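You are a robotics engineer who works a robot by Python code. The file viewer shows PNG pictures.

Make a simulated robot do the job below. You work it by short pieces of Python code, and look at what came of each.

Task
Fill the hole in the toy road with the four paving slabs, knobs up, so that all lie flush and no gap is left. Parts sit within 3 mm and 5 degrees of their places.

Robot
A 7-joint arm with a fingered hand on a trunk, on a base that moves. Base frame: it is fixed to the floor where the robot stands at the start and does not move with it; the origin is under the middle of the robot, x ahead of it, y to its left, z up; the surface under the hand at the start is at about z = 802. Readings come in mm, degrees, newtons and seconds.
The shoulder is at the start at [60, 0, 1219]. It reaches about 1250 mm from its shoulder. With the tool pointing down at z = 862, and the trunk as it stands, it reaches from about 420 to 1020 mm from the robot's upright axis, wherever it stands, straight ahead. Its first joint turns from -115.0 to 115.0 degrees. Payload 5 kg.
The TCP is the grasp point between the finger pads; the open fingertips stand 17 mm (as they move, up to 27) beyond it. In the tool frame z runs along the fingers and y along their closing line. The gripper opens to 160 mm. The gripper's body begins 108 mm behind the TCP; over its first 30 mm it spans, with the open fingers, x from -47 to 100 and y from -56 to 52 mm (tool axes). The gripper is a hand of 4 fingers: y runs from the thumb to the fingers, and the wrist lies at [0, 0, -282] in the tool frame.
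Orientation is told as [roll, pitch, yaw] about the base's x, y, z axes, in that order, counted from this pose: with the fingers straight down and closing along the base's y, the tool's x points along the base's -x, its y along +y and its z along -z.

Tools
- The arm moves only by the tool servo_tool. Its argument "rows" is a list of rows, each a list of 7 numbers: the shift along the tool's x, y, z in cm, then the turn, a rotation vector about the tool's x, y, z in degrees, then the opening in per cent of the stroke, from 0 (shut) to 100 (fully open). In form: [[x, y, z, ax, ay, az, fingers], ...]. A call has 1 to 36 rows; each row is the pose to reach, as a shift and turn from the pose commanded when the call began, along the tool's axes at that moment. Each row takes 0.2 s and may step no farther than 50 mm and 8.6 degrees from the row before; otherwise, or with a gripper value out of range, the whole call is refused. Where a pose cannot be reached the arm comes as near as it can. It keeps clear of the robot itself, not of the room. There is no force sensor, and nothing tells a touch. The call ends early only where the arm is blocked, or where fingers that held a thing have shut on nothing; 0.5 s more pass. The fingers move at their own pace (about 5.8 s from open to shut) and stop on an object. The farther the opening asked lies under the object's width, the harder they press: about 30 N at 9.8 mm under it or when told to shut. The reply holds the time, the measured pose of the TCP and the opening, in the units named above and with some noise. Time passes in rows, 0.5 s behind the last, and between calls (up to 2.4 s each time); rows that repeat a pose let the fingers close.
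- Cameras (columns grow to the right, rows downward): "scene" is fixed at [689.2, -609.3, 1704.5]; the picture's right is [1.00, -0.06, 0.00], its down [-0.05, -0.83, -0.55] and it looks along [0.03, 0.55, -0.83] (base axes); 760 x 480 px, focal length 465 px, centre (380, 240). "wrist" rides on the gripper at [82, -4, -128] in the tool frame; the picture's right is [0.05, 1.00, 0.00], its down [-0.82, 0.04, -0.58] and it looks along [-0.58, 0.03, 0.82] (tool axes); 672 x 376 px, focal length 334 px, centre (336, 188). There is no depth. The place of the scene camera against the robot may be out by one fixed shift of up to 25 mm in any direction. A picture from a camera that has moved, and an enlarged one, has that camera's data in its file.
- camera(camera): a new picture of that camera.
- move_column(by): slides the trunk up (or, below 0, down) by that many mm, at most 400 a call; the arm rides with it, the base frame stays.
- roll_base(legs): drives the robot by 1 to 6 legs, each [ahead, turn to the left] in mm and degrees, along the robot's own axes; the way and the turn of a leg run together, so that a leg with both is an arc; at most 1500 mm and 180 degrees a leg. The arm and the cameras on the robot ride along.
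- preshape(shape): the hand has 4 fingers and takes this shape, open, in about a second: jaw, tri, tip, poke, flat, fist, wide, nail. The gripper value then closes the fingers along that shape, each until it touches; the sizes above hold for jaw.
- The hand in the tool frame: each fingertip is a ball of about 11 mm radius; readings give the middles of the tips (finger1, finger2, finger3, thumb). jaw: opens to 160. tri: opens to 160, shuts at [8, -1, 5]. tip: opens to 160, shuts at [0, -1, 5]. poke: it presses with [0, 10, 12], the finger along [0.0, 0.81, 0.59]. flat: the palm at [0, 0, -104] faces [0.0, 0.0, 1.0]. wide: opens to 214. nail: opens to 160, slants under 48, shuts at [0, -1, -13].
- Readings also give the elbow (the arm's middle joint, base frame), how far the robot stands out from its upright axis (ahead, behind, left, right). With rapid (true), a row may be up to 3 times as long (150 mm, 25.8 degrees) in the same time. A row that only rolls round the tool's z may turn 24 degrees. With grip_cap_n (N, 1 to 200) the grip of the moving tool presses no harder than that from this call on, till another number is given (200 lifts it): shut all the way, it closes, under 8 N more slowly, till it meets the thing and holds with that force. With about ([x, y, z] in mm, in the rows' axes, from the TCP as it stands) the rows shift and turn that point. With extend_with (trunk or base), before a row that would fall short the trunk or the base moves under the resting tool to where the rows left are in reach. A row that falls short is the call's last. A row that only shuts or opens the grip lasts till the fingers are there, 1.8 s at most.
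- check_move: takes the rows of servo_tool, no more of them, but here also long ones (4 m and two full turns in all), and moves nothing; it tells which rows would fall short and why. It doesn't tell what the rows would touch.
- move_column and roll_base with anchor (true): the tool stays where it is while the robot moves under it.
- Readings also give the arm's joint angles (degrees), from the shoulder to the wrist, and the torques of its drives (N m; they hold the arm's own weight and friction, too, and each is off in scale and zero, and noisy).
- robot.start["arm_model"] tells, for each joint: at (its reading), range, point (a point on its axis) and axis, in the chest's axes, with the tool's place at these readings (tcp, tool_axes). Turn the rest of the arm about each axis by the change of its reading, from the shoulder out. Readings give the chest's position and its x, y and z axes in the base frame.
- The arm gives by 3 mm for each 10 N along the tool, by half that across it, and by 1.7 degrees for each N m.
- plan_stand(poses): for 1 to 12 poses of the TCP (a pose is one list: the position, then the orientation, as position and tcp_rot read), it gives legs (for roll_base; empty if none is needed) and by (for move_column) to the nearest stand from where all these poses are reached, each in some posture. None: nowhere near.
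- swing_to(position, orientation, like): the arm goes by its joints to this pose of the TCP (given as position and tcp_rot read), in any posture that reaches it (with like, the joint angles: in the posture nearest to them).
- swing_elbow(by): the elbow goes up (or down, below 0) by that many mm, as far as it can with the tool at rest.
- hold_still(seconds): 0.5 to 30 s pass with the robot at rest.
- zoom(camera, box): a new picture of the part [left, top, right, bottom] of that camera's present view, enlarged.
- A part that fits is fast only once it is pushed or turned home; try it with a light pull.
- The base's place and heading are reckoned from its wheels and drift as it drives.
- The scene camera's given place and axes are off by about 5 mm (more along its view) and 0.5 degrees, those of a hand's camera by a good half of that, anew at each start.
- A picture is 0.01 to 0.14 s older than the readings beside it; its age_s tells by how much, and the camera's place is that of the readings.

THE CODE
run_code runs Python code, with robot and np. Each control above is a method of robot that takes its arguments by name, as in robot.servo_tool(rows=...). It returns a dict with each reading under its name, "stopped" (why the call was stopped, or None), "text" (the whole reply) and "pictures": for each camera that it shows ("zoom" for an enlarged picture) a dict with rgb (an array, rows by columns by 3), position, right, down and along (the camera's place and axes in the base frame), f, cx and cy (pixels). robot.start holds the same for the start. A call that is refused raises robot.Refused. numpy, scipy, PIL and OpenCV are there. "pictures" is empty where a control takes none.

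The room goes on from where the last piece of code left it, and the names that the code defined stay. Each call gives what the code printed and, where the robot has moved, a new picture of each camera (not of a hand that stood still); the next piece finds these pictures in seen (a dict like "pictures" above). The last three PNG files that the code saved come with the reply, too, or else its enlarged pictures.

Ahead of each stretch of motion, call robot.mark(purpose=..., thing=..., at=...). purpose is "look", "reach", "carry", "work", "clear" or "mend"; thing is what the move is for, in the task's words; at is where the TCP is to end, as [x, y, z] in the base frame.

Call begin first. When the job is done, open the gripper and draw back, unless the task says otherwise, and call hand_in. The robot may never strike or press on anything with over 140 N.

Request:
begin()

```text
The code runs in /workdir/runs/start0.
clock: 0.0
position: [483.5, -443.7, 1085.6]
tcp_rot: [0.0, -0.1, 0.0]
grip_width: 159.9
shape: jaw
fingertips: [[29.3, 89.9, 7.3], [-0.1, 90.0, 6.8], [-29.9, 90.1, 7.1], [-0.3, -92.1, 4.1]]
joint angles: [68.7, 27.4, 28.2, 108.7, -17.0, 48.0, -121.7]
joint torques: [0.0, -32.69, 2.48, -8.15, -0.25, 0.0, -0.15]
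elbow: [176.1, -238.3, 1645.2]
trunk travel left (down, up): [-574.0, 416.0]
robot x, y, heading: [1.9, -0.4, -0.0]
stands out: [552.0, 310.0, 350.0, 552.0]
chest position: [0.4, -1.5, 1219.2]
chest axes: [[1.0, 0.0, 0.0], [0.0, 1.0, 0.0001], [0.0, -0.0001, 1.0]]
at 0 s; pictures: scene, wrist
```

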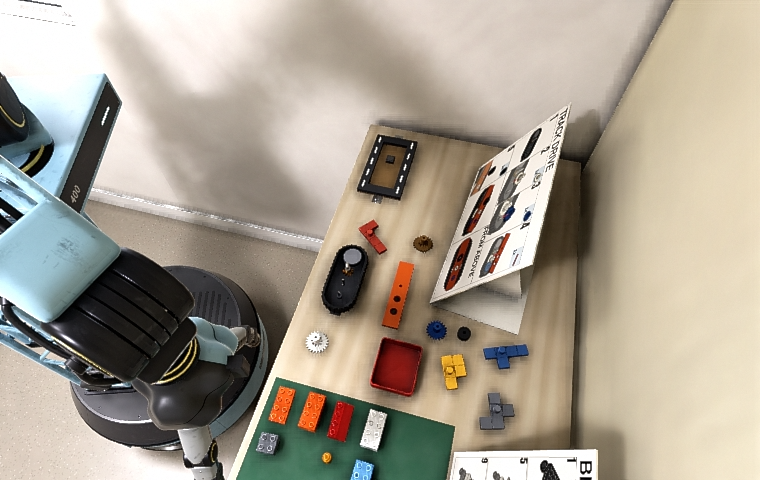

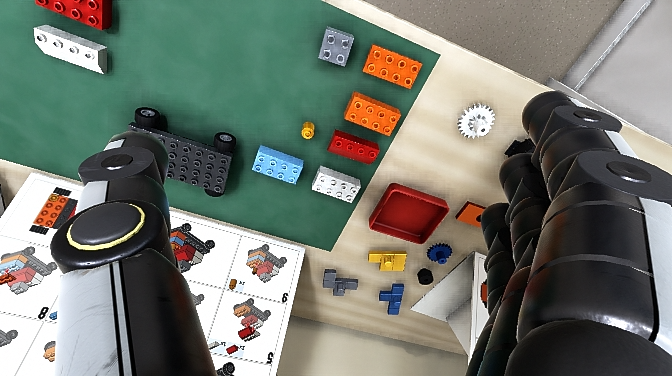

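```python
from PIL import Image
import cv2
print(robot.start.keys())
print(robot.start['arm_model'])
for k,v in robot.start['pictures'].items():
    print(k,{a:b for a,b in v.items() if a!='rgb'})
Z={}
def zoom(cam,box,name):
    r=robot.zoom(camera=cam,box=box)
    p=r['pictures']['zoom']
    Z[name]=p
    Image.fromarray(p['rgb']).save(name+'.png')
    print(name,p['rgb'].shape,{a:b for a,b in p.items() if a!='rgb'})
    return p
zoom('scene',[335,125,455,215],'road')
zoom('scene',[425,330,545,440],'slabs')
zoom('scene',[335,205,415,265],'red');
```

```text
dict_keys(['stopped', 'text', 'clock', 'position', 'tcp_rot', 'grip_width', 'shape', 'fingertips', 'joint angles', 'joint torques', 'elbow', 'trunk travel left (down, up)', 'robot x, y, heading', 'stands out', 'chest position', 'chest axes', 'pictures', 'arm_model'])
{'at': [68.67, 27.44, 28.18, 108.66, -16.98, 48.0, -121.68], 'range': [[-112.0, 112.0], [-18.0, 155.0], [-147.0, 147.0], [2.0, 147.0], [-164.0, 164.0], [-115.0, 115.0], [-172.0, 172.0]], 'point': [[59.9, 0.1, -99.9], [59.9, 0.2, 0.1], [85.0, -64.1, 133.0], [174.9, -238.1, 425.6], [285.0, -320.9, 357.7], [483.3, -443.3, 148.2], [483.4, -443.3, 78.2]], 'axis': [[0.0, -0.0001, -1.0], [0.9315, 0.3637, 0.0], [0.1675, -0.4291, 0.8876], [0.6686, 0.711, 0.2175], [0.6328, -0.3904, -0.6687], [0.5255, 0.8508, 0.0005], [0.0007, 0.0001, -1.0]], 'slides': [False, False, False, False, False, False, False], 'tcp': [483.5, -443.2, -133.5], 'tool_axes': [[-1.0, 0.0004, -0.0007], [0.0004, 1.0, 0.0001], [0.0007, 0.0001, -1.0]]}
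scene {'position': array([ 689.2, -609.3, 1704.5]), 'right': array([ 0.998, -0.063,  0.   ]), 'down': array([-0.0525, -0.8321, -0.5522]), 'along': array([ 0.0348,  0.5511, -0.8337]), 'f': 464.7, 'cx': 380.0, 'cy': 240.0, 'age_s': 0.108}
wrist {'position': array([ 400.3, -447.7, 1212.8]), 'right': array([-5.170e-02,  9.987e-01,  6.000e-04]), 'down': array([0.8155, 0.0418, 0.5773]), 'along': array([ 0.5765,  0.0302, -0.8165]), 'f': 334.0, 'cx': 336.0, 'cy': 188.0, 'age_s': 0.126}
road (480, 760, 3) {'position': array([ 689.2, -609.3, 1704.5]), 'right': array([ 0.998, -0.063,  0.   ]), 'down': array([-0.0525, -0.8321, -0.5522]), 'along': array([ 0.0348,  0.5511, -0.8337]), 'f': 2478.5, 'cx': 300.0, 'cy': 613.3, 'age_s': 0.108}
slabs (480, 760, 3) {'position': array([ 689.2, -609.3, 1704.5]), 'right': array([ 0.998, -0.063,  0.   ]), 'down': array([-0.0525, -0.8321, -0.5522]), 'along': array([ 0.0348,  0.5511, -0.8337]), 'f': 2027.8, 'cx': -78.2, 'cy': -392.7, 'age_s': 0.108}
red (480, 760, 3) {'position': array([ 689.2, -609.3, 1704.5]), 'right': array([ 0.998, -0.063,  0.   ]), 'down': array([-0.0525, -0.8321, -0.5522]), 'along': array([ 0.0348,  0.5511, -0.8337]), 'f': 3717.7, 'cx': 420.0, 'cy': 280.0, 'age_s': 0.108}
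at 0 s; pictures: road.png, slabs.png, red.png
```

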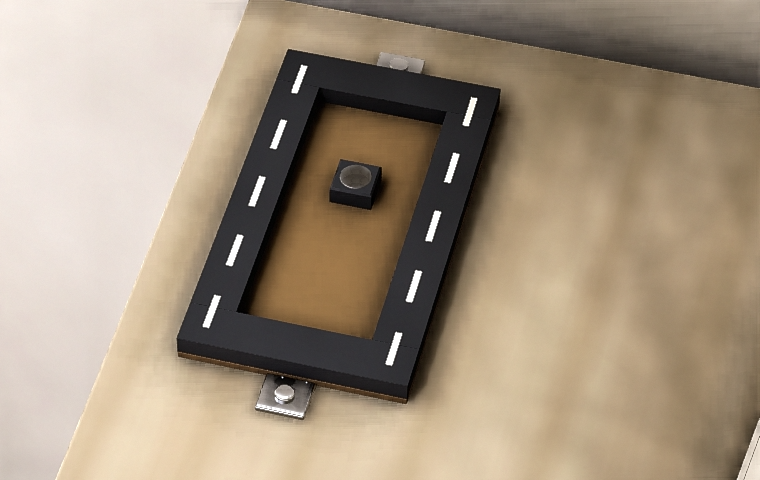

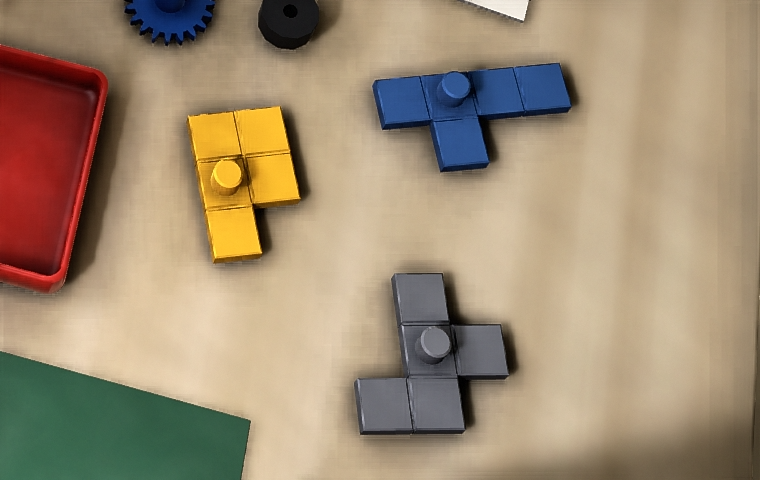

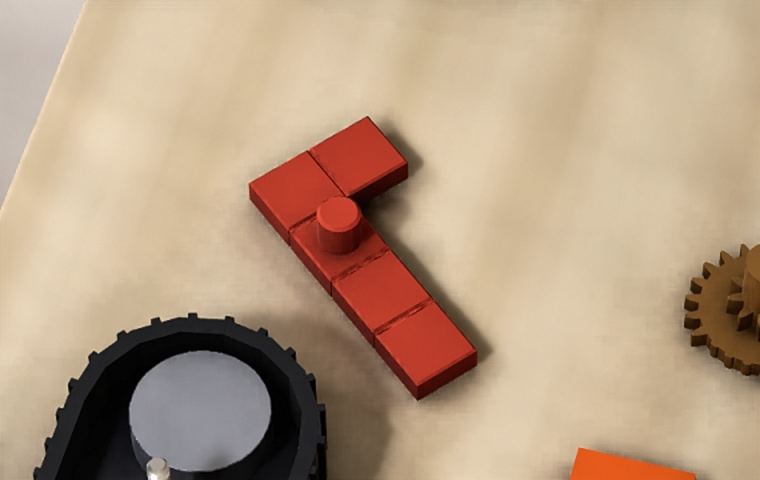

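```python
def ray(p,u,v):
    d=np.array(p['along'])+np.array(p['right'])*(u-p['cx'])/p['f']+np.array(p['down'])*(v-p['cy'])/p['f']
    return np.array(p['position'],float),d
def bp(p,u,v,z):
    o,d=ray(p,u,v); return o+d*(z-o[2])/d[2]
def proj(p,P):
    P=np.asarray(P,float)-np.array(p['position'])
    a=P@np.array(p['along'])
    return np.stack([p['cx']+p['f']*(P@np.array(p['right']))/a,p['cy']+p['f']*(P@np.array(p['down']))/a],-1)
np.set_printoptions(precision=2,suppress=True,linewidth=150)
p=Z['road']
for n,uv in dict(o1=(288,49),o2=(500,89),o3=(408,386),o4=(177,338),i1=(320,87),i2=(446,112),i3=(375,339),i4=(238,312),m1=(339,159),m2=(382,167),m3=(372,197),m4=(329,189)).items():
    print(n,bp(p,*uv,817))
p=Z['slabs']
for n,uv in dict(y1=(187,115),y2=(280,106),y3=(300,199),y4=(262,255),y5=(213,260),b1=(373,80),b2=(561,63),b3=(571,107),b4=(381,125),g1=(393,273),g2=(443,273),g3=(465,430),g4=(360,432)).items():
    print(n,bp(p,*uv,812))
zoom('scene',[352,130,424,175],'road_far')
zoom('scene',[345,165,417,210],'road_near')
zoom('wrist',[310,235,430,325],'wslabs');
```

```text
o1 [741.75 319.42 817.  ]
o2 [845.73 284.58 817.  ]
o3 [783.39  98.68 817.  ]
o4 [678.98 133.75 817.  ]
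i1 [756.09 291.63 817.  ]
i2 [817.29 270.43 817.  ]
i3 [770.54 127.37 817.  ]
i4 [707.98 147.67 817.  ]
m1 [762.05 242.03 817.  ]
m2 [782.6  235.39 817.  ]
m3 [776.17 216.01 817.  ]
m4 [755.8  222.54 817.  ]
y1 [ 828.94 -302.12  812.  ]
y2 [ 871.64 -300.6   812.  ]
y3 [ 873.67 -343.25  812.  ]
y4 [ 853.07 -366.53  812.  ]
y5 [ 831.46 -367.33  812.  ]
b1 [ 916.05 -291.12  812.  ]
b2 [1003.78 -288.52  812.  ]
b3 [1003.37 -309.39  812.  ]
b4 [ 915.74 -312.25  812.  ]
g1 [ 908.57 -377.78  812.  ]
g2 [ 930.2  -379.14  812.  ]
g3 [ 926.17 -443.38  812.  ]
g4 [ 882.42 -441.41  812.  ]
road_far (480, 760, 3) {'position': array([ 689.2, -609.3, 1704.5]), 'right': array([ 1.  , -0.06,  0.  ]), 'down': array([-0.05, -0.83, -0.55]), 'along': array([ 0.03,  0.55, -0.83]), 'f': 4905.3, 'cx': 295.6, 'cy': 1163.6, 'age_s': 0.108}
road_near (480, 760, 3) {'position': array([ 689.2, -609.3, 1704.5]), 'right': array([ 1.  , -0.06,  0.  ]), 'down': array([-0.05, -0.83, -0.55]), 'along': array([ 0.03,  0.55, -0.83]), 'f': 4905.3, 'cx': 369.4, 'cy': 794.2, 'age_s': 0.108}
wslabs (376, 672, 3) {'position': array([ 400.3, -447.7, 1212.8]), 'right': array([-0.05,  1.  ,  0.  ]), 'down': array([0.82, 0.04, 0.58]), 'along': array([ 0.58,  0.03, -0.82]), 'f': 1395.2, 'cx': 194.0, 'cy': -196.4, 'age_s': 0.126}
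at 0 s; pictures: road_far.png, road_near.png, wslabs.png
```

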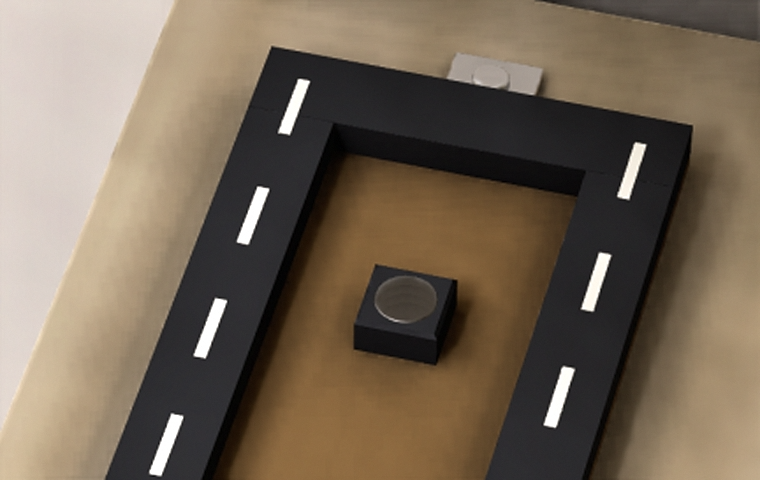

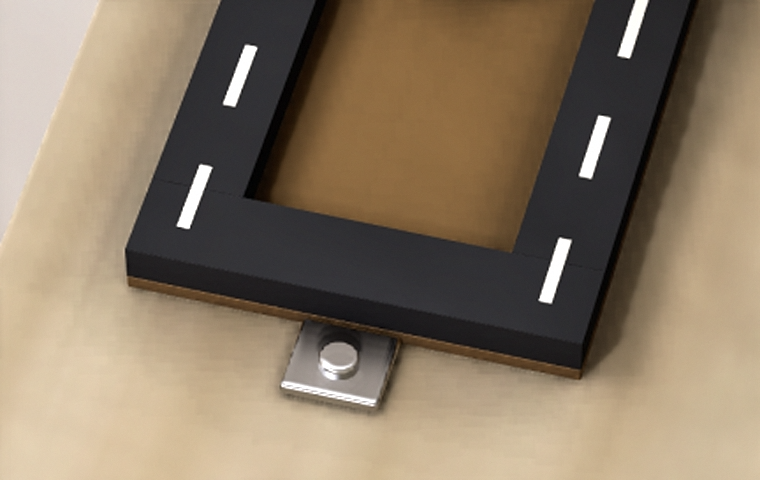

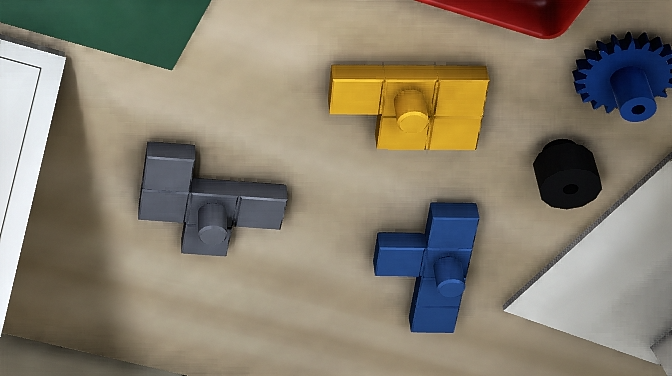

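```python
shapes=dict(yellow=[(0,0),(0,-1),(0,1),(1,0),(1,1)],
 blue=[(0,0),(-1,0),(1,0),(2,0),(0,-1)],
 grey=[(0,0),(0,1),(1,0),(0,-1),(-1,-1)],
 red=[(0,0),(0,1),(1,1),(0,-1),(0,-2)])
def rotc(c,k):
    for _ in range(k): c=[(-y,x) for x,y in c]
    return c
free={(u,v) for u in range(3) for v in range(7)}-{(1,4)}
sols=[]
def solve(names,free,acc):
    if not names: sols.append(acc);return
    n=names[0]
    for k in range(4):
        c=rotc(shapes[n],k)
        for (u,v) in free:
            cc={(u+x,v+y) for x,y in c}
            if cc<=free: solve(names[1:],free-cc,acc+[(n,k,(u,v),cc)])
solve(list(shapes),free,[])
for s in sols:
    print([(a,b,c) for a,b,c,d in s])
    for v in range(6,-1,-1):
        print(' '.join(next((n[0].upper() if (u,v)==kn else n[0] for n,k,kn,cc in s if (u,v) in cc),'#') for u in range(3)))
zoom('wrist',[355,243,419,279],'wy')
zoom('wrist',[308,264,372,300],'wg')
zoom('wrist',[360,281,424,317],'wb');
```

```text
[('yellow', 1, (1, 0)), ('blue', 3, (2, 5)), ('grey', 1, (1, 2)), ('red', 0, (0, 5))]
r r b
R b B
r # b
r g b
g G g
y y g
y Y y
wy (376, 672, 3) {'position': array([ 400.3, -447.7, 1212.8]), 'right': array([-0.05,  1.  ,  0.  ]), 'down': array([0.82, 0.04, 0.58]), 'along': array([ 0.58,  0.03, -0.82]), 'f': 3488.0, 'cx': -196.7, 'cy': -574.4, 'age_s': 0.126}
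wg (376, 672, 3) {'position': array([ 400.3, -447.7, 1212.8]), 'right': array([-0.05,  1.  ,  0.  ]), 'down': array([0.82, 0.04, 0.58]), 'along': array([ 0.58,  0.03, -0.82]), 'f': 3488.0, 'cx': 294.2, 'cy': -793.8, 'age_s': 0.126}
wb (376, 672, 3) {'position': array([ 400.3, -447.7, 1212.8]), 'right': array([-0.05,  1.  ,  0.  ]), 'down': array([0.82, 0.04, 0.58]), 'along': array([ 0.58,  0.03, -0.82]), 'f': 3488.0, 'cx': -248.9, 'cy': -971.3, 'age_s': 0.126}
at 0 s; pictures: wy.png, wg.png, wb.png
```

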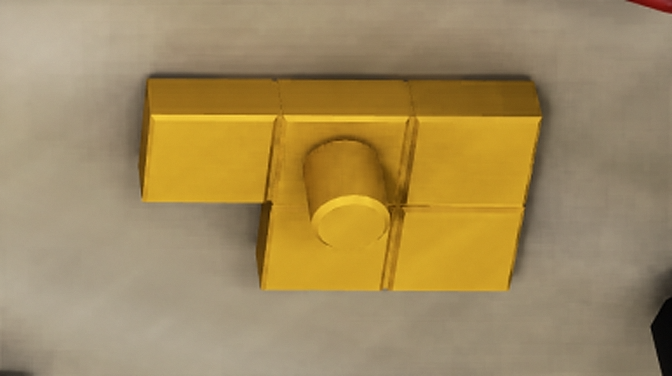

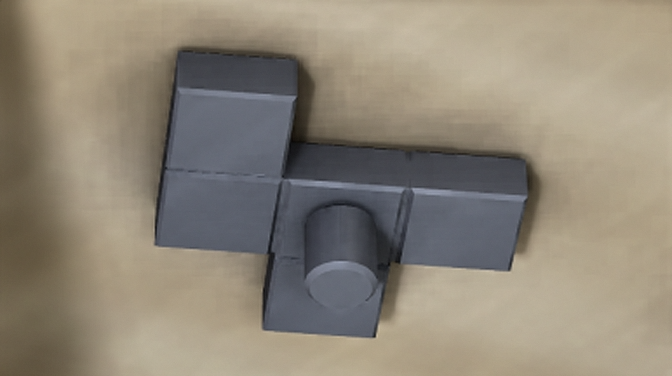

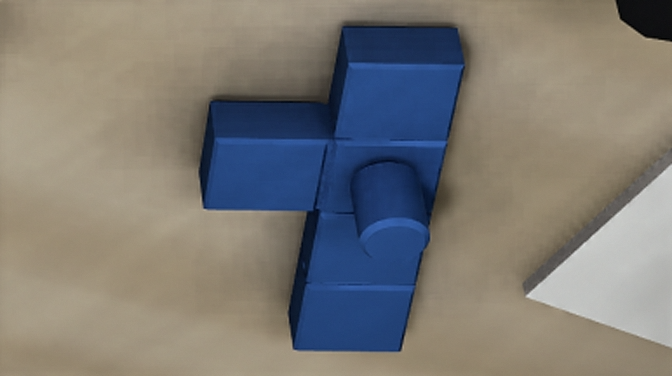

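```python
zoom('scene',[420,350,490,394],'sy')
zoom('scene',[462,389,532,433],'sg')
zoom('scene',[471,334,541,378],'sb');
```

```text
sy (480, 760, 3) {'position': array([ 689.2, -609.3, 1704.5]), 'right': array([ 1.  , -0.06,  0.  ]), 'down': array([-0.05, -0.83, -0.55]), 'along': array([ 0.03,  0.55, -0.83]), 'f': 5045.5, 'cx': -434.3, 'cy': -1193.1, 'age_s': 0.108}
sg (480, 760, 3) {'position': array([ 689.2, -609.3, 1704.5]), 'right': array([ 1.  , -0.06,  0.  ]), 'down': array([-0.05, -0.83, -0.55]), 'along': array([ 0.03,  0.55, -0.83]), 'f': 5045.5, 'cx': -890.3, 'cy': -1616.6, 'age_s': 0.108}
sb (480, 760, 3) {'position': array([ 689.2, -609.3, 1704.5]), 'right': array([ 1.  , -0.06,  0.  ]), 'down': array([-0.05, -0.83, -0.55]), 'along': array([ 0.03,  0.55, -0.83]), 'f': 5045.5, 'cx': -988.0, 'cy': -1019.4, 'age_s': 0.108}
at 0 s; pictures: sy.png, sg.png, sb.png
```

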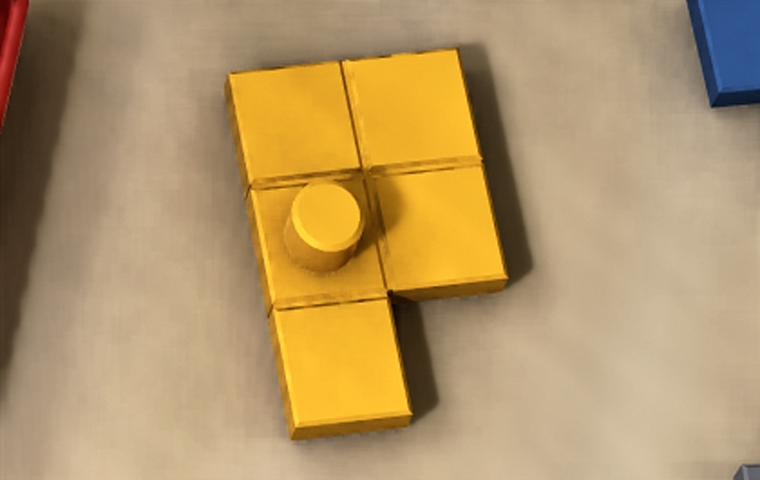

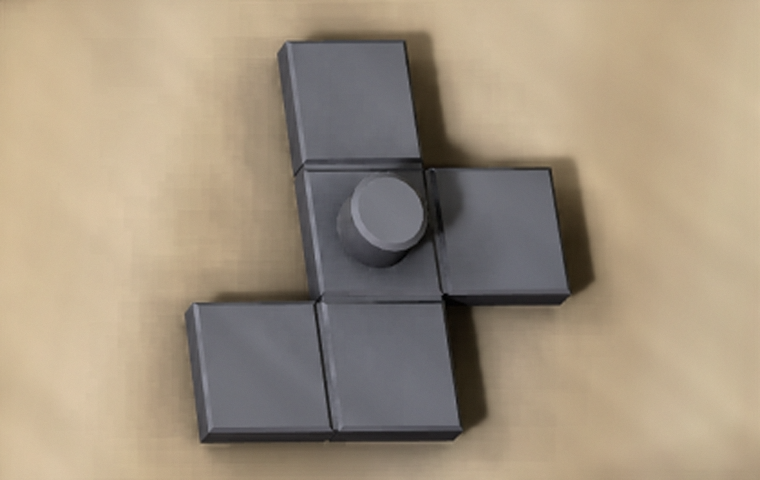

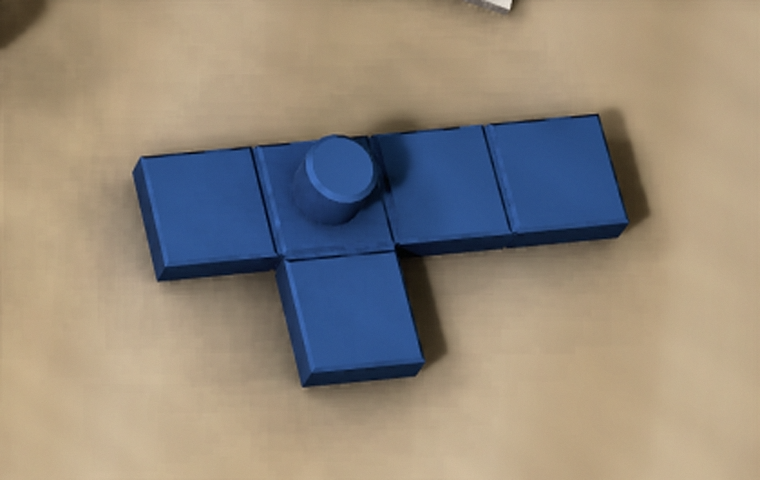

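```python
from scipy.optimize import least_squares
from scipy.spatial.transform import Rotation as Ro
# (pic, slab, cellx, celly, outward sx, sy, level, u, v)
obs=[('wy','yellow',-.5,-1.5,-1,-1,'t',148,115),('wy','yellow',-.5,-1.5,-1,-1,'b',148,79),('wy','yellow',-.5,1.5,-1,1,'t',542,117),('wy','yellow',-.5,1.5,-1,1,'b',536,81),
('wy','yellow',.5,-1.5,1,-1,'t',142,199),('wy','yellow',1.5,-.5,1,-1,'t',260,288),('wy','yellow',1.5,1.5,1,1,'t',511,288),('wy','yellow',0,0,0,0,'k',351,227),
('wg','grey',-1.5,-1.5,-1,-1,'t',173,89),('wg','grey',-1.5,-1.5,-1,-1,'b',178,50),('wg','grey',-1.5,-.5,-1,1,'t',297,96),('wg','grey',-1.5,-.5,-1,1,'b',296,58),('wg','grey',.5,-1.5,1,-1,'t',156,243),
('wg','grey',-.5,1.5,-1,1,'t',528,195),('wg','grey',-.5,1.5,-1,1,'b',526,159),('wg','grey',.5,1.5,1,1,'t',512,268),('wg','grey',1.5,.5,1,1,'t',378,335),('wg','grey',1.5,-.5,1,-1,'t',263,328),('wg','grey',0,0,0,0,'k',341,290),
('wb','blue',-1.5,-.5,-1,-1,'t',347,63),('wb','blue',-1.5,-.5,-1,-1,'b',343,27),('wb','blue',-1.5,.5,-1,1,'t',464,64),('wb','blue',-1.5,.5,-1,1,'b',458,28),('wb','blue',2.5,.5,1,1,'t',403,349),('wb','blue',2.5,-.5,1,-1,'t',294,348),
('wb','blue',-.5,-1.5,-1,-1,'t',214,137),('wb','blue',-.5,-1.5,-1,-1,'b',211,101),('wb','blue',.5,-1.5,1,-1,'t',203,207),('wb','blue',0,0,0,0,'k',394,245),
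('sy','yellow',-.5,1.5,-1,1,'t',228,73),('sy','yellow',1.5,1.5,1,1,'t',458,47),('sy','yellow',1.5,-.5,1,-1,'t',508,279),('sy','yellow',1.5,-.5,1,-1,'b',503,291),('sy','yellow',.5,-1.5,1,-1,'t',413,415),('sy','yellow',-.5,-1.5,-1,-1,'t',296,428),('sy','yellow',-.5,-1.5,-1,-1,'b',292,439),('sy','yellow',0,0,0,0,'k',329,213),
('sg','grey',-.5,1.5,-1,1,'t',286,41),('sg','grey',.5,1.5,1,1,'t',406,40),('sg','grey',1.5,.5,1,1,'t',551,167),('sg','grey',1.5,-.5,1,-1,'t',570,294),('sg','grey',.5,-1.5,1,-1,'t',462,431),('sg','grey',-1.5,-1.5,-1,-1,'t',208,432),('sg','grey',-1.5,-1.5,-1,-1,'b',201,443),('sg','grey',-1.5,-.5,-1,1,'t',193,303),('sg','grey',0,0,0,0,'k',390,210),
('sb','blue',-1.5,.5,-1,1,'t',139,156),('sb','blue',2.5,.5,1,1,'t',599,114),('sb','blue',2.5,-.5,1,-1,'t',629,222),('sb','blue',-1.5,-.5,-1,-1,'t',163,266),('sb','blue',-1.5,-.5,-1,-1,'b',158,281),('sb','blue',.5,-1.5,1,-1,'t',425,362),('sb','blue',-.5,-1.5,-1,-1,'t',309,373),('sb','blue',0,0,0,0,'k',342,167)]
def R2(a):
    a=np.radians(a);return np.array([[np.cos(a),-np.sin(a)],[np.sin(a),np.cos(a)]])
nm=['yellow','grey','blue']
def res(x):
    c,g,t,h,zt=x[:5];sh=x[5:8];r=[]
    for pic,s,cx,cy,sx,sy,l,u,v in obs:
        i=8+3*nm.index(s)
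        xy=x[i:i+2]+R2(x[i+2])@np.array([cx*c-sx*g,cy*c-sy*g])
        P=np.r_[xy,zt+{'b':0,'t':t,'k':t+h}[l]]
        if pic[0]=='s':P=P-sh
        r+=list(proj(Z[pic],P)-[u,v])
    r.append((zt-802)/2)
    return r
f=least_squares(res,[22,.3,9,14,802,0,0,0,840,-335,2,917,-410,-3,949,-301,2])
print(f.x,np.std(f.fun))
SH=f.x[5:8]
S=robot.start['pictures']['scene'];W0=robot.start['pictures']['wrist']
def sbp(p,u,v,z): return bp(p,u,v,z-SH[2])+SH
for n,uv in dict(tab_farleft=(371,124),tab_farright=(581,163),tab_near=(229,479),tab_right=(570,448),card_a=(430,302),card_b=(519,334),card_c=(478,168)).items(): print(n,sbp(S,*uv,802))
for uv in [(90,200),(320,251)]: print('wall foot',sbp(S,*uv,0))
zoom('scene',[380,80,700,350],'card');zoom('scene',[400,370,620,480],'card2');zoom('wrist',[150,200,500,376],'wcard');
```

```text
[  21.77    0.46    7.73   14.95  802.    -12.49   -2.41   -1.52  829.1  -336.14    2.66  905.34 -413.02   -3.11  937.21 -302.81    1.78] 1.266681604129431
tab_farleft [713.71 372.36 802.  ]
tab_farright [1253.53  191.58  802.  ]
tab_near [ 421.59 -495.94  802.  ]
tab_right [1026.27 -484.26  802.  ]
card_a [ 810.94 -181.46  802.  ]
card_b [ 984.25 -264.87  802.  ]
card_c [981.88 191.23 802.  ]
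wall foot [-587.23  822.38    0.  ]
wall foot [485.05 473.37  -0.  ]
card (480, 760, 3) {'position': array([ 689.2, -609.3, 1704.5]), 'right': array([ 1.  , -0.06,  0.  ]), 'down': array([-0.05, -0.83, -0.55]), 'along': array([ 0.03,  0.55, -0.83]), 'f': 826.2, 'cx': 95.6, 'cy': 284.4, 'age_s': 0.108}
card2 (480, 760, 3) {'position': array([ 689.2, -609.3, 1704.5]), 'right': array([ 1.  , -0.06,  0.  ]), 'down': array([-0.05, -0.83, -0.55]), 'along': array([ 0.03,  0.55, -0.83]), 'f': 1605.4, 'cx': -69.1, 'cy': -349.1, 'age_s': 0.108}
wcard (376, 672, 3) {'position': array([ 400.3, -447.7, 1212.8]), 'right': array([-0.05,  1.  ,  0.  ]), 'down': array([0.82, 0.04, 0.58]), 'along': array([ 0.58,  0.03, -0.82]), 'f': 641.2, 'cx': 357.1, 'cy': 15.0, 'age_s': 0.126}
at 0 s; pictures: card.png, card2.png, wcard.png
```

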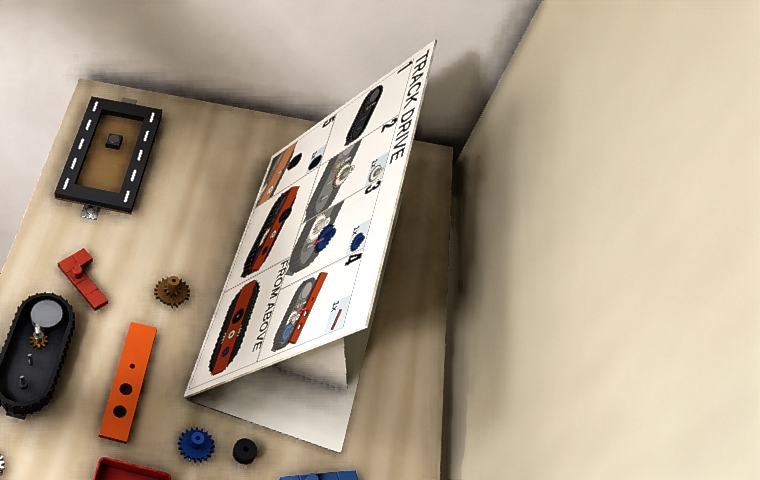

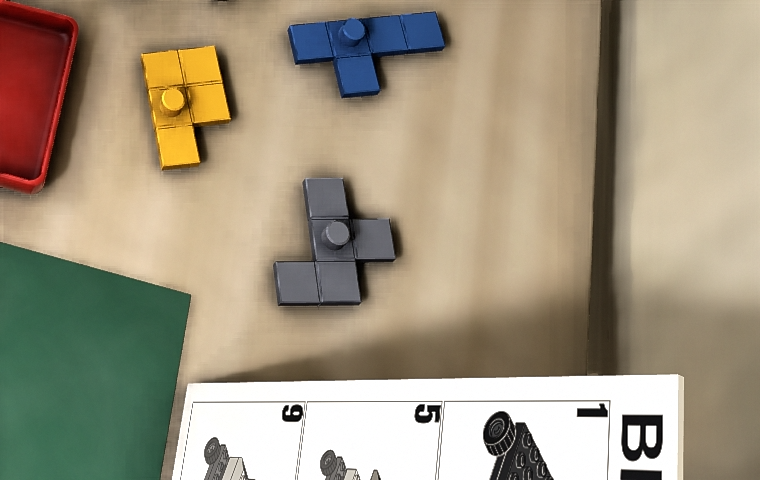

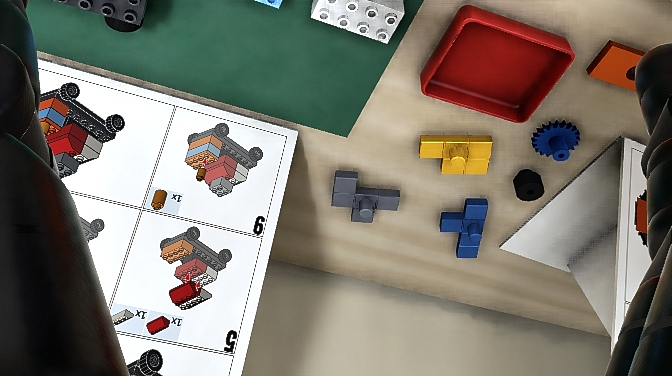

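```python
def sray(p,u,v):
    o,d=ray(p,u,v);return o+SH,d
def hitplane(o,d,P,n): return o+d*((P-o)@n)/(d@n)
A=sbp(Z['card'],185,396,802);B=sbp(Z['card'],342,452,802);print(A,B)
n=np.cross(B-A,[0,0,1]);n/=np.linalg.norm(n)
T1=hitplane(*sray(Z['card'],367,328),A,n);print('card1 top near',T1)
print('card1 top far',sbp(Z['card'],436,41,T1[2]),'bottom far',sbp(Z['card'],272,156,802))
# card 2 side edge from both cameras
o1,d1=ray(Z['wcard'],298,130);o2,d2=ray(Z['wcard'],242,375);nn=np.cross(d1,d2)
print('card2 bottom',hitplane(*sray(Z['card2'],188,383),o1,nn),bp(Z['wcard'],298,130,803),sbp(Z['card2'],188,383,803))
print('card2 top',hitplane(*sray(Z['card2'],682,375),o1,nn))
o1,d1=ray(Z['wcard'],623,138);o2,d2=ray(Z['wcard'],614,338);nn=np.cross(d1,d2)
print('card1 top by both',hitplane(*sray(Z['card'],367,328),o1,nn))
p=Z['red']
rp=[sbp(p,*uv,810) for uv in [(249,184),(367,116),(408,162),(477,351),(418,386)]];print(np.array(rp)); print(sbp(p,339,213,824.5))
d=rp[0]-rp[4];print('red yaw',np.degrees(np.arctan2(d[1],d[0]))-90)
p=Z['road']
for n_,uv in dict(i1=(320,87),i2=(446,112),i3=(375,339),i4=(238,312)).items(): print(n_,sbp(p,*uv,813))
for yaw in [-180,-135,-90,-45,0,45,90,135]:
    print(yaw,[ (lambda r:(r.get('legs'),r.get('by')))(robot.plan_stand(poses=[[x,y,835,0,0,yaw]])) for x,y in [(937,-303),(905,-413),(760,210)]])
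zoom('scene',[300,200,480,410],'mid');zoom('scene',[0,220,340,480],'hand');
```

```text
[ 811.32 -183.3   802.  ] [ 983.28 -265.39  802.  ]
card1 top near [ 946.04 -247.62 1057.22]
card1 top far [1120.79  129.57 1057.22] bottom far [985.16 191.78 802.  ]
card2 bottom [ 816.12 -479.77  816.41] [ 818.44 -478.94  803.  ] [ 818.22 -477.77  803.  ]
card2 top [ 959.34 -525.21 1062.82]
card1 top by both [ 954.66 -235.96 1036.55]
[[666.09  15.42 810.  ]
 [701.97  37.83 810.  ]
 [713.09  20.37 810.  ]
 [728.65 -46.63 810.  ]
 [711.16 -57.27 810.  ]]
[691.65  -6.54 824.5 ]
red yaw 31.799243317880425
i1 [743.79 291.73 813.  ]
i2 [805.16 270.47 813.  ]
i3 [758.28 127.01 813.  ]
i4 [695.54 147.37 813.  ]
-180 [([[0.0, -26.6], [167.7, 0.0], [0.0, 26.6]], 0.0), ([[0.0, -45.0], [212.1, 0.0], [0.0, 45.0]], 0.0), ([], 0.0)]
-135 [([[0.0, -26.6], [167.7, 0.0], [0.0, 26.6]], 0.0), ([[0.0, -45.0], [212.1, 0.0], [0.0, 45.0]], 0.0), ([], 0.0)]
-90 [([[0.0, -26.6], [167.7, 0.0], [0.0, 26.6]], 0.0), ([[0.0, -45.0], [212.1, 0.0], [0.0, 45.0]], 0.0), ([], 0.0)]
-45 [([[0.0, -26.6], [167.7, 0.0], [0.0, 26.6]], 0.0), ([[0.0, -45.0], [212.1, 0.0], [0.0, 45.0]], 0.0), ([], 0.0)]
0 [([[0.0, -26.6], [167.7, 0.0], [0.0, 26.6]], 0.0), ([[0.0, -45.0], [212.1, 0.0], [0.0, 45.0]], 0.0), ([], 0.0)]
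45 [([[0.0, -26.6], [167.7, 0.0], [0.0, 26.6]], 0.0), ([[0.0, -45.0], [212.1, 0.0], [0.0, 45.0]], 0.0), ([], 0.0)]
90 [([[0.0, -26.6], [167.7, 0.0], [0.0, 26.6]], 0.0), ([[0.0, -45.0], [212.1, 0.0], [0.0, 45.0]], 0.0), ([], 0.0)]
135 [([[0.0, -26.6], [167.7, 0.0], [0.0, 26.6]], 0.0), ([[0.0, -45.0], [212.1, 0.0], [0.0, 45.0]], 0.0), ([], 0.0)]
mid (480, 760, 3) {'position': array([ 689.2, -609.3, 1704.5]), 'right': array([ 1.  , -0.06,  0.  ]), 'down': array([-0.05, -0.83, -0.55]), 'along': array([ 0.03,  0.55, -0.83]), 'f': 1062.2, 'cx': 357.1, 'cy': 91.4, 'age_s': 0.108}
hand (480, 760, 3) {'position': array([ 689.2, -609.3, 1704.5]), 'right': array([ 1.  , -0.06,  0.  ]), 'down': array([-0.05, -0.83, -0.55]), 'along': array([ 0.03,  0.55, -0.83]), 'f': 857.9, 'cx': 701.5, 'cy': 36.9, 'age_s': 0.108}
at 0 s; pictures: scene, wrist, mid.png, hand.png
```

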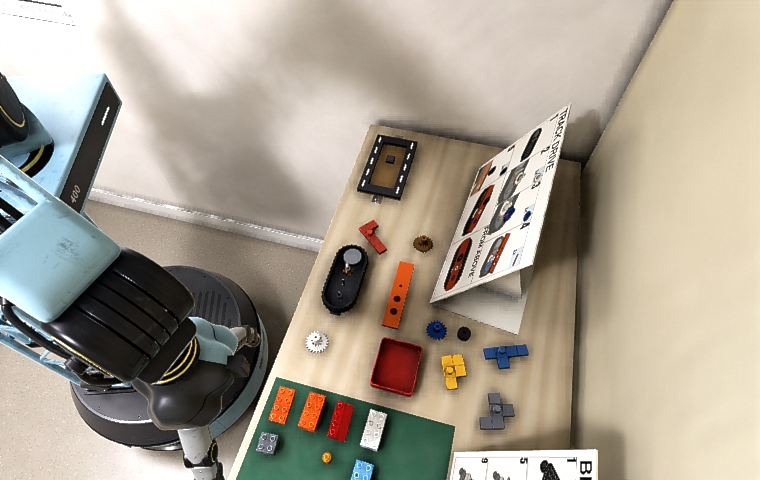

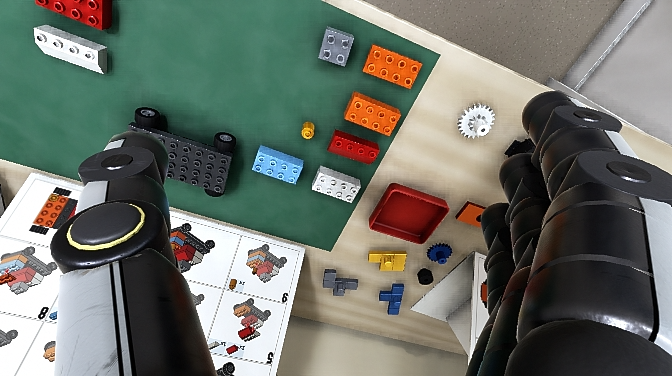

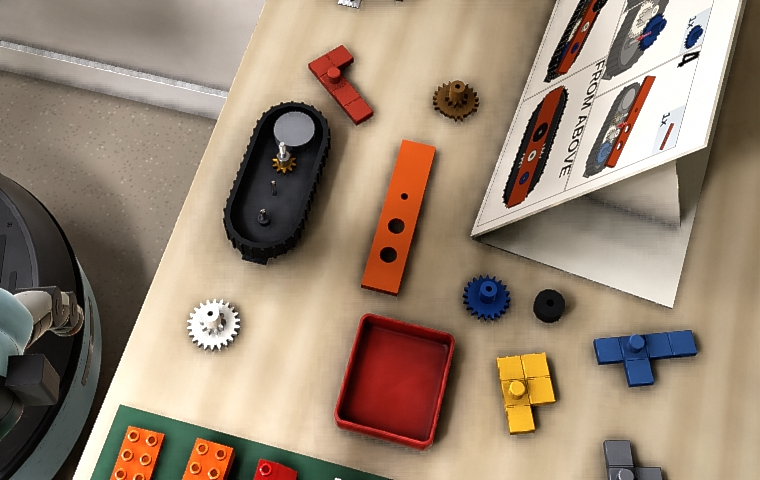

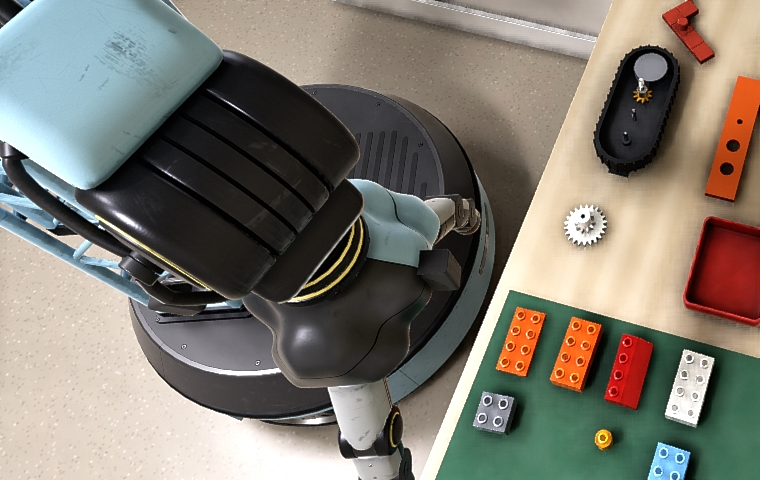

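```python
rs=[robot.camera(camera='wrist') for _ in range(8)]
print(rs[0].keys());print(rs[0]['text'])
for r in rs: print(r.get('clock'),r.get('position'),r.get('tcp_rot'),r['pictures']['wrist']['position'],r['pictures']['wrist']['along']*1000)
R0=np.diag([-1.,1,-1])
def RM(rpy): return Ro.from_euler('xyz',rpy,degrees=True).as_matrix()@R0
def RPY(R): return Ro.from_matrix(R@R0.T).as_euler('xyz',degrees=True)
def relrow(P0,Rr0,P,R,g): return [*(Rr0.T@(np.asarray(P)-P0)/10),*Ro.from_matrix(Rr0.T@R).as_rotvec(degrees=True),g]
P0=np.array(robot.start['position']);Rs=RM(robot.start['tcp_rot'])
for P,y in [((905,-413,830),-93),((937,-303,830),-20)]:
    print(robot.check_move(rows=[[float(a) for a in relrow(P0,Rs,P,RM([0,0,y]),20)]])['text'])
zoom('scene',[150,290,300,480],'hand2');zoom('scene',[330,90,610,200],'wall');
```

```text
dict_keys(['stopped', 'text', 'taken', 'pictures'])
taken
None None None [ 400.3 -447.7 1212.8] [ 576.5   30.2 -816.5]
None None None [ 400.3 -447.7 1212.8] [ 576.5   30.2 -816.5]
None None None [ 400.3 -447.7 1212.8] [ 576.5   30.2 -816.5]
None None None [ 400.3 -447.7 1212.8] [ 576.5   30.2 -816.5]
None None None [ 400.3 -447.7 1212.8] [ 576.5   30.2 -816.5]
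None None None [ 400.3 -447.7 1212.8] [ 576.5   30.2 -816.5]
None None None [ 400.3 -447.7 1212.8] [ 576.5   30.2 -816.5]
None None None [ 400.3 -447.7 1212.8] [ 576.5   30.2 -816.5]
every row is in reach
fingertips at the last pose, as now bent (base frame): [[996.0, -388.0, 822.0], [995.0, -418.0, 822.0], [993.0, -447.0, 822.0], [813.0, -408.0, 825.0]]
every row is in reach
fingertips at the last pose, as now bent (base frame): [[939.0, -208.0, 822.0], [968.0, -218.0, 822.0], [996.0, -228.0, 822.0], [905.0, -389.0, 825.0]]
hand2 (480, 760, 3) {'position': array([ 689.2, -609.3, 1704.5]), 'right': array([ 1.  , -0.06,  0.  ]), 'down': array([-0.05, -0.83, -0.55]), 'along': array([ 0.03,  0.55, -0.83]), 'f': 1174.0, 'cx': 771.6, 'cy': -126.3, 'age_s': 0.108}
wall (480, 760, 3) {'position': array([ 689.2, -609.3, 1704.5]), 'right': array([ 1.  , -0.06,  0.  ]), 'down': array([-0.05, -0.83, -0.55]), 'along': array([ 0.03,  0.55, -0.83]), 'f': 1261.4, 'cx': 135.7, 'cy': 497.9, 'age_s': 0.108}
at 0 s; pictures: scene, wrist, hand2.png, wall.png
```

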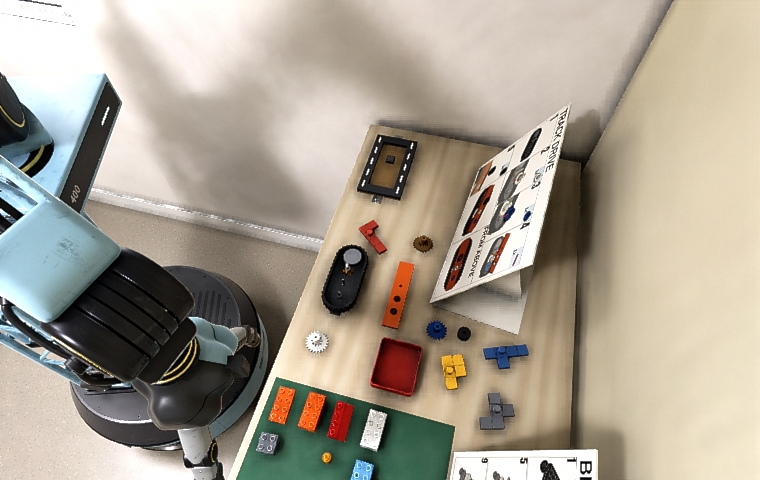

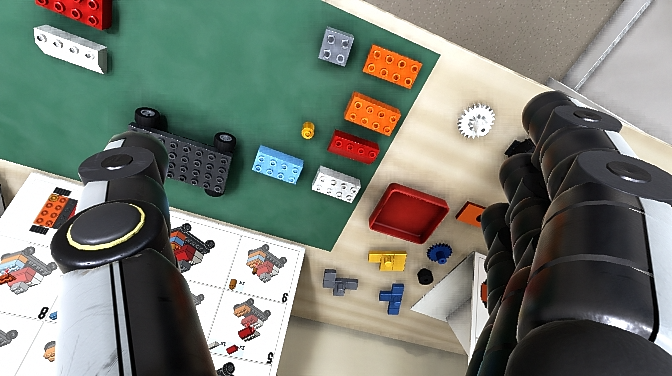

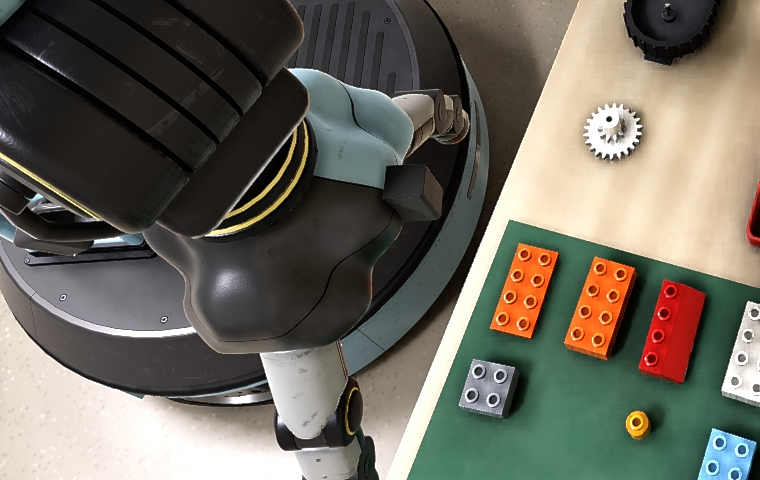

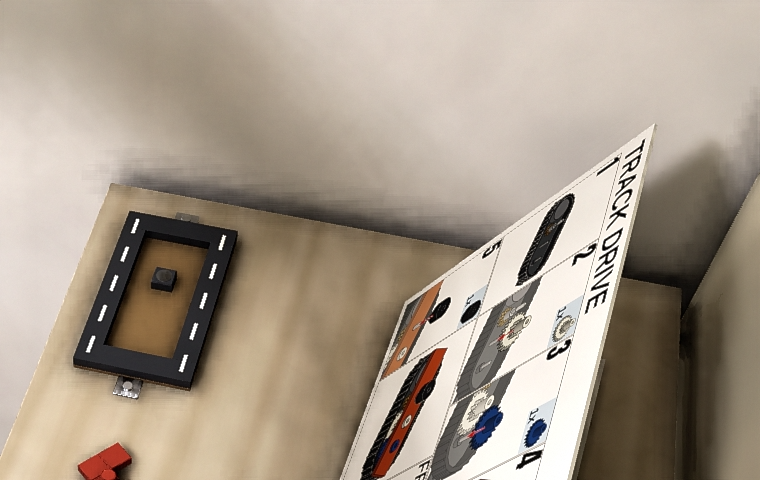

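```python
from scipy.interpolate import PchipInterpolator, CubicSpline
CMD=dict(P=np.array(robot.start['position'],float),R=RM([0,0,0]),g=100.)
LOG=[];LAST=robot.start
def show(r):
    print('t',r['clock'],'stopped',r['stopped'],'pos',r['position'],'rot',r['tcp_rot'],'grip',r['grip_width'])
    print(' cmd',CMD['P'],RPY(CMD['R']),'tips',r['fingertips']);print(' q',r['joint angles'],'tau',r['joint torques'],'elbow',r['elbow'],'chest',r['chest position'])
def send(poses,dry=False,**kw):
    global LAST
    rows=[[float(a) for a in relrow(CMD['P'],CMD['R'],P,R,g)] for P,R,g in poses]
    if dry:
        print(len(rows),robot.check_move(rows=rows)['text']);return
    r=robot.servo_tool(rows=rows,**kw)
    CMD.update(P=np.array(poses[-1][0],float),R=poses[-1][1],g=poses[-1][2])
    if r['stopped']:
        print(r['text']);CMD.update(P=np.array(r['position'],float),R=RM(r['tcp_rot']))
    LAST=r;LOG.append((dict(CMD),r));show(r);return r
def path(wps,g=None,vmax=40.,wmax=7.,acc=10.,nmin=2):
    """wps: [x,y,z,roll,pitch,yaw]; smooth rows from the commanded pose"""
    g=CMD['g'] if g is None else g
    W=np.array([[*CMD['P'],*RPY(CMD['R'])]]+[list(w) for w in wps],float)
    W[:,5]=np.degrees(np.unwrap(np.radians(W[:,5])))
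    def dist(D): return np.maximum(np.linalg.norm(D[:,:3],axis=1),np.linalg.norm(D[:,3:],axis=1)*vmax/wmax)
    s=np.r_[0,np.cumsum(dist(np.diff(W,axis=0))+1e-6)]
    Q=PchipInterpolator(s,W)(np.linspace(0,s[-1],800))
    L=np.r_[0,np.cumsum(dist(np.diff(Q,axis=0))+1e-9)]
    n=nmin
    while True:
        k=np.arange(n);v=np.minimum(vmax,np.minimum((k+.7)*acc,(n-k-.5)*acc))
        if v.sum()>=L[-1]:break
        n+=1
    ss=np.cumsum(v)/v.sum()*L[-1]
    X=np.stack([np.interp(ss,L,Q[:,i]) for i in range(6)],1)
    return [(x[:3],RM(x[3:]),g) for x in X]
robot.mark(purpose='reach',thing='red paving slab',at=[692,-7,831])
ps=path([[650,-90,975,0,0,-45],[691.5,-6.5,875,0,0,-58.2]],g=24/1.6,vmax=26,acc=7)
print(len(ps));r=send(ps)
```

```text
25
t 5.5 stopped None pos [692.8, -5.6, 875.9] rot [-0.3, -0.1, -58.3] grip 24.2
 cmd [691.5  -6.5 875. ] [  0.    0.  -58.2] tips [[29.6, 22.2, 6.0], [0.6, 22.1, 6.6], [-30.1, 22.2, 5.7], [0.7, -25.3, 4.9]]
 q [7.3, 44.9, 8.8, 107.7, -13.4, 28.6, -21.0] tau [-0.11, -41.05, 0.01, -4.8, -0.38, -0.12, -0.12] elbow [442.3, -43.4, 1542.4] chest [0.4, -1.2, 1219.2]
at 6 s; pictures: scene, wrist
```

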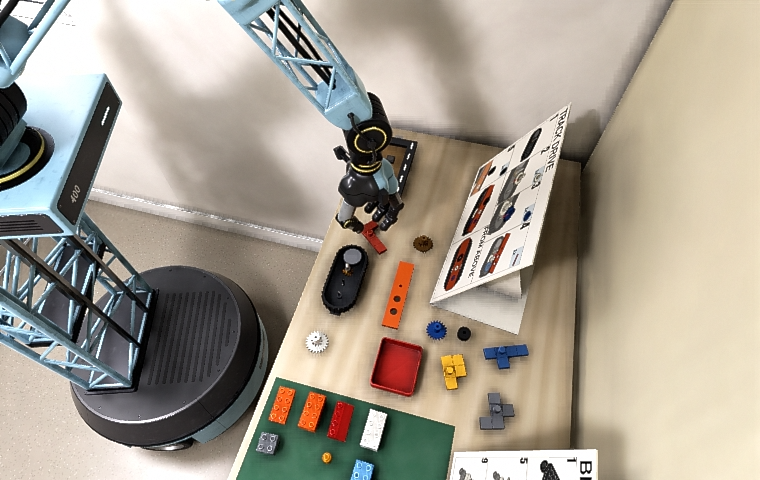

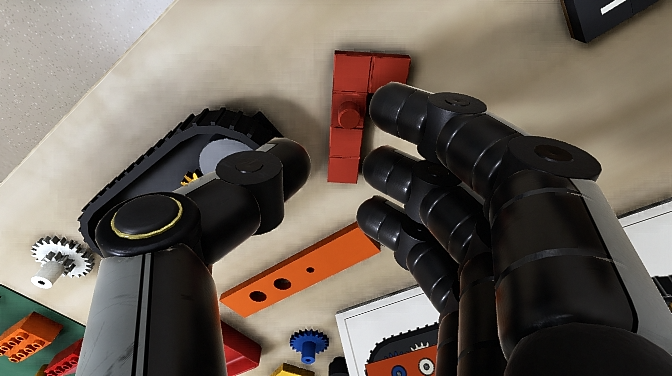

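```python
zoom('wrist',[230,40,500,191],'r1');zoom('scene',[300,100,440,260],'hand3');zoom('wrist',[310,80,400,135],'r1k');
```

```text
r1 (376, 672, 3) {'position': array([ 644.8,   62.8, 1004.4]), 'right': array([ 0.82,  0.57, -0.  ]), 'down': array([ 0.47, -0.67,  0.58]), 'along': array([ 0.33, -0.48, -0.82]), 'f': 831.2, 'cx': 263.8, 'cy': 368.4, 'age_s': 0.13}
hand3 (480, 760, 3) {'position': array([ 689.2, -609.3, 1704.5]), 'right': array([ 1.  , -0.06,  0.  ]), 'down': array([-0.05, -0.83, -0.55]), 'along': array([ 0.03,  0.55, -0.83]), 'f': 1394.1, 'cx': 410.0, 'cy': 420.0, 'age_s': 0.112}
r1k (376, 672, 3) {'position': array([ 644.8,   62.8, 1004.4]), 'right': array([ 0.82,  0.57, -0.  ]), 'down': array([ 0.47, -0.67,  0.58]), 'along': array([ 0.33, -0.48, -0.82]), 'f': 2283.0, 'cx': 206.1, 'cy': 738.3, 'age_s': 0.13}
at 6 s; pictures: r1.png, hand3.png, r1k.png
```

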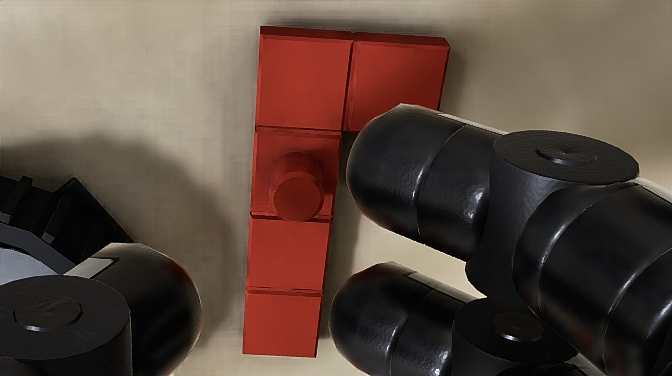

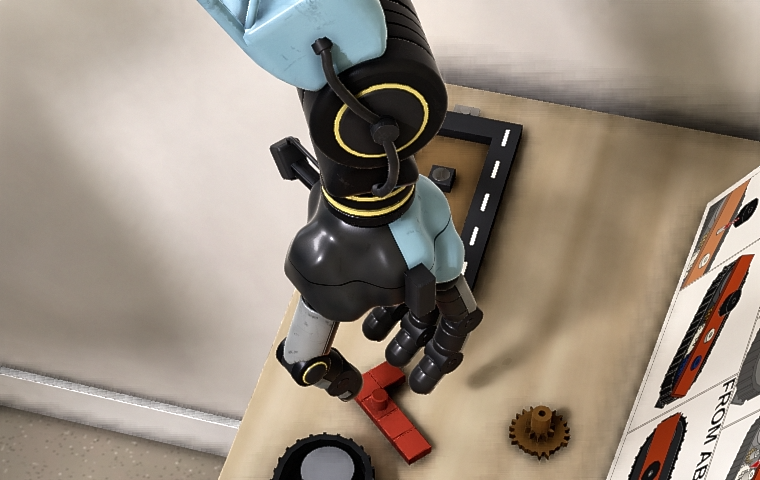

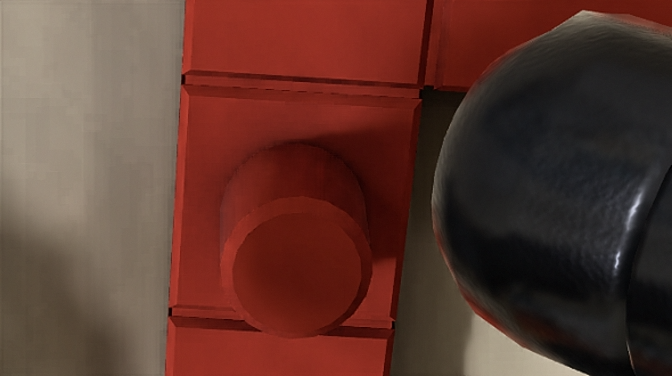

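```python
from scipy.ndimage import map_coordinates, gaussian_filter, gaussian_filter1d
V={}
def mosaic(name,k=4,cols=None,rows=None):
    Wd,H=672,376;img=np.zeros((H*k,Wd*k,3),np.uint8)
    for j in (rows or range(k)):
        for i in (cols or range(k)):
            p=robot.zoom(camera='wrist',box=[i*Wd/k,j*H/k,(i+1)*Wd/k,(j+1)*H/k])['pictures']['zoom']
            img[j*H:(j+1)*H,i*Wd:(i+1)*Wd]=p['rgb']
            f_,cx,cy=p['f'],p['cx']+i*Wd,p['cy']+j*H
    v=dict(p);v.update(rgb=img,f=f_,cx=cx,cy=cy,tcp=np.array(LAST['position']),R=RM(LAST['tcp_rot']),tips=np.array(LAST['fingertips']),cmd=dict(CMD))
    V[name]=v;return v
CAL=np.zeros(6)
def cam(v,cal=None):
    cal=CAL if cal is None else cal
    Rc=np.stack([v['right'],v['down'],v['along']],1);U,_,Vt=np.linalg.svd(Rc);Rc=U@Vt
    return np.array(v['position'])+Rc@cal[:3],Rc@Ro.from_rotvec(cal[3:],degrees=True).as_matrix()
def pj(v,P,cal=None):
    o,Rc=cam(v,cal);Q=(np.asarray(P,float)-o)@Rc
    return np.stack([v['cx']-.5+v['f']*Q[...,0]/Q[...,2],v['cy']-.5+v['f']*Q[...,1]/Q[...,2]],-1)
def unpj(v,u,w,z,cal=None):
    o,Rc=cam(v,cal);d=Rc@np.array([(u+.5-v['cx'])/v['f'],(w+.5-v['cy'])/v['f'],1]);return o+d*(z-o[2])/d[2]
def save(v,name,box=None,pts=(),scale=None):
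    im=v['rgb'].copy()
    for P,c in pts:
        for q in np.asarray(P).reshape(-1,2):
            if np.all(np.abs(q)<1e4): cv2.circle(im,(int(round(q[0]*16)),int(round(q[1]*16))),20,c,-1,cv2.LINE_AA,4)
    if box: im=im[box[1]:box[3],box[0]:box[2]]
    if scale: im=cv2.resize(im,None,fx=scale,fy=scale,interpolation=cv2.INTER_AREA if scale<1 else cv2.INTER_CUBIC)
    Image.fromarray(im).save(name+'.png')
v=mosaic('red_h');print(v['f'],v['cx'],v['cy'])
def ballpts(v,C,r):
    o,Rc=cam(v);d=C-o;D=np.linalg.norm(d);d/=D;a=np.cross(d,[0,0,1.]);a/=np.linalg.norm(a);b=np.cross(d,a);t=np.linspace(0,2*np.pi,60)[:,None]
    return pj(v,C+r/np.sqrt(1-r*r/D/D)*(a*np.cos(t)+b*np.sin(t)))
def tippts(v,w): return [(ballpts(v,v['tcp']+v['R']@np.array(t),r),(0,255,0)) for t,r in [((30,11+w/2,6),11),((0,11+w/2,6),11),((-30,11+w/2,6),11),((0,-13-w/2,4),13)]]
save(v,'a',[950,150,1950,1000],tippts(v,24))
```

```text
1335.8 1344.0 752.0
at 6 s; pictures: a.png
```

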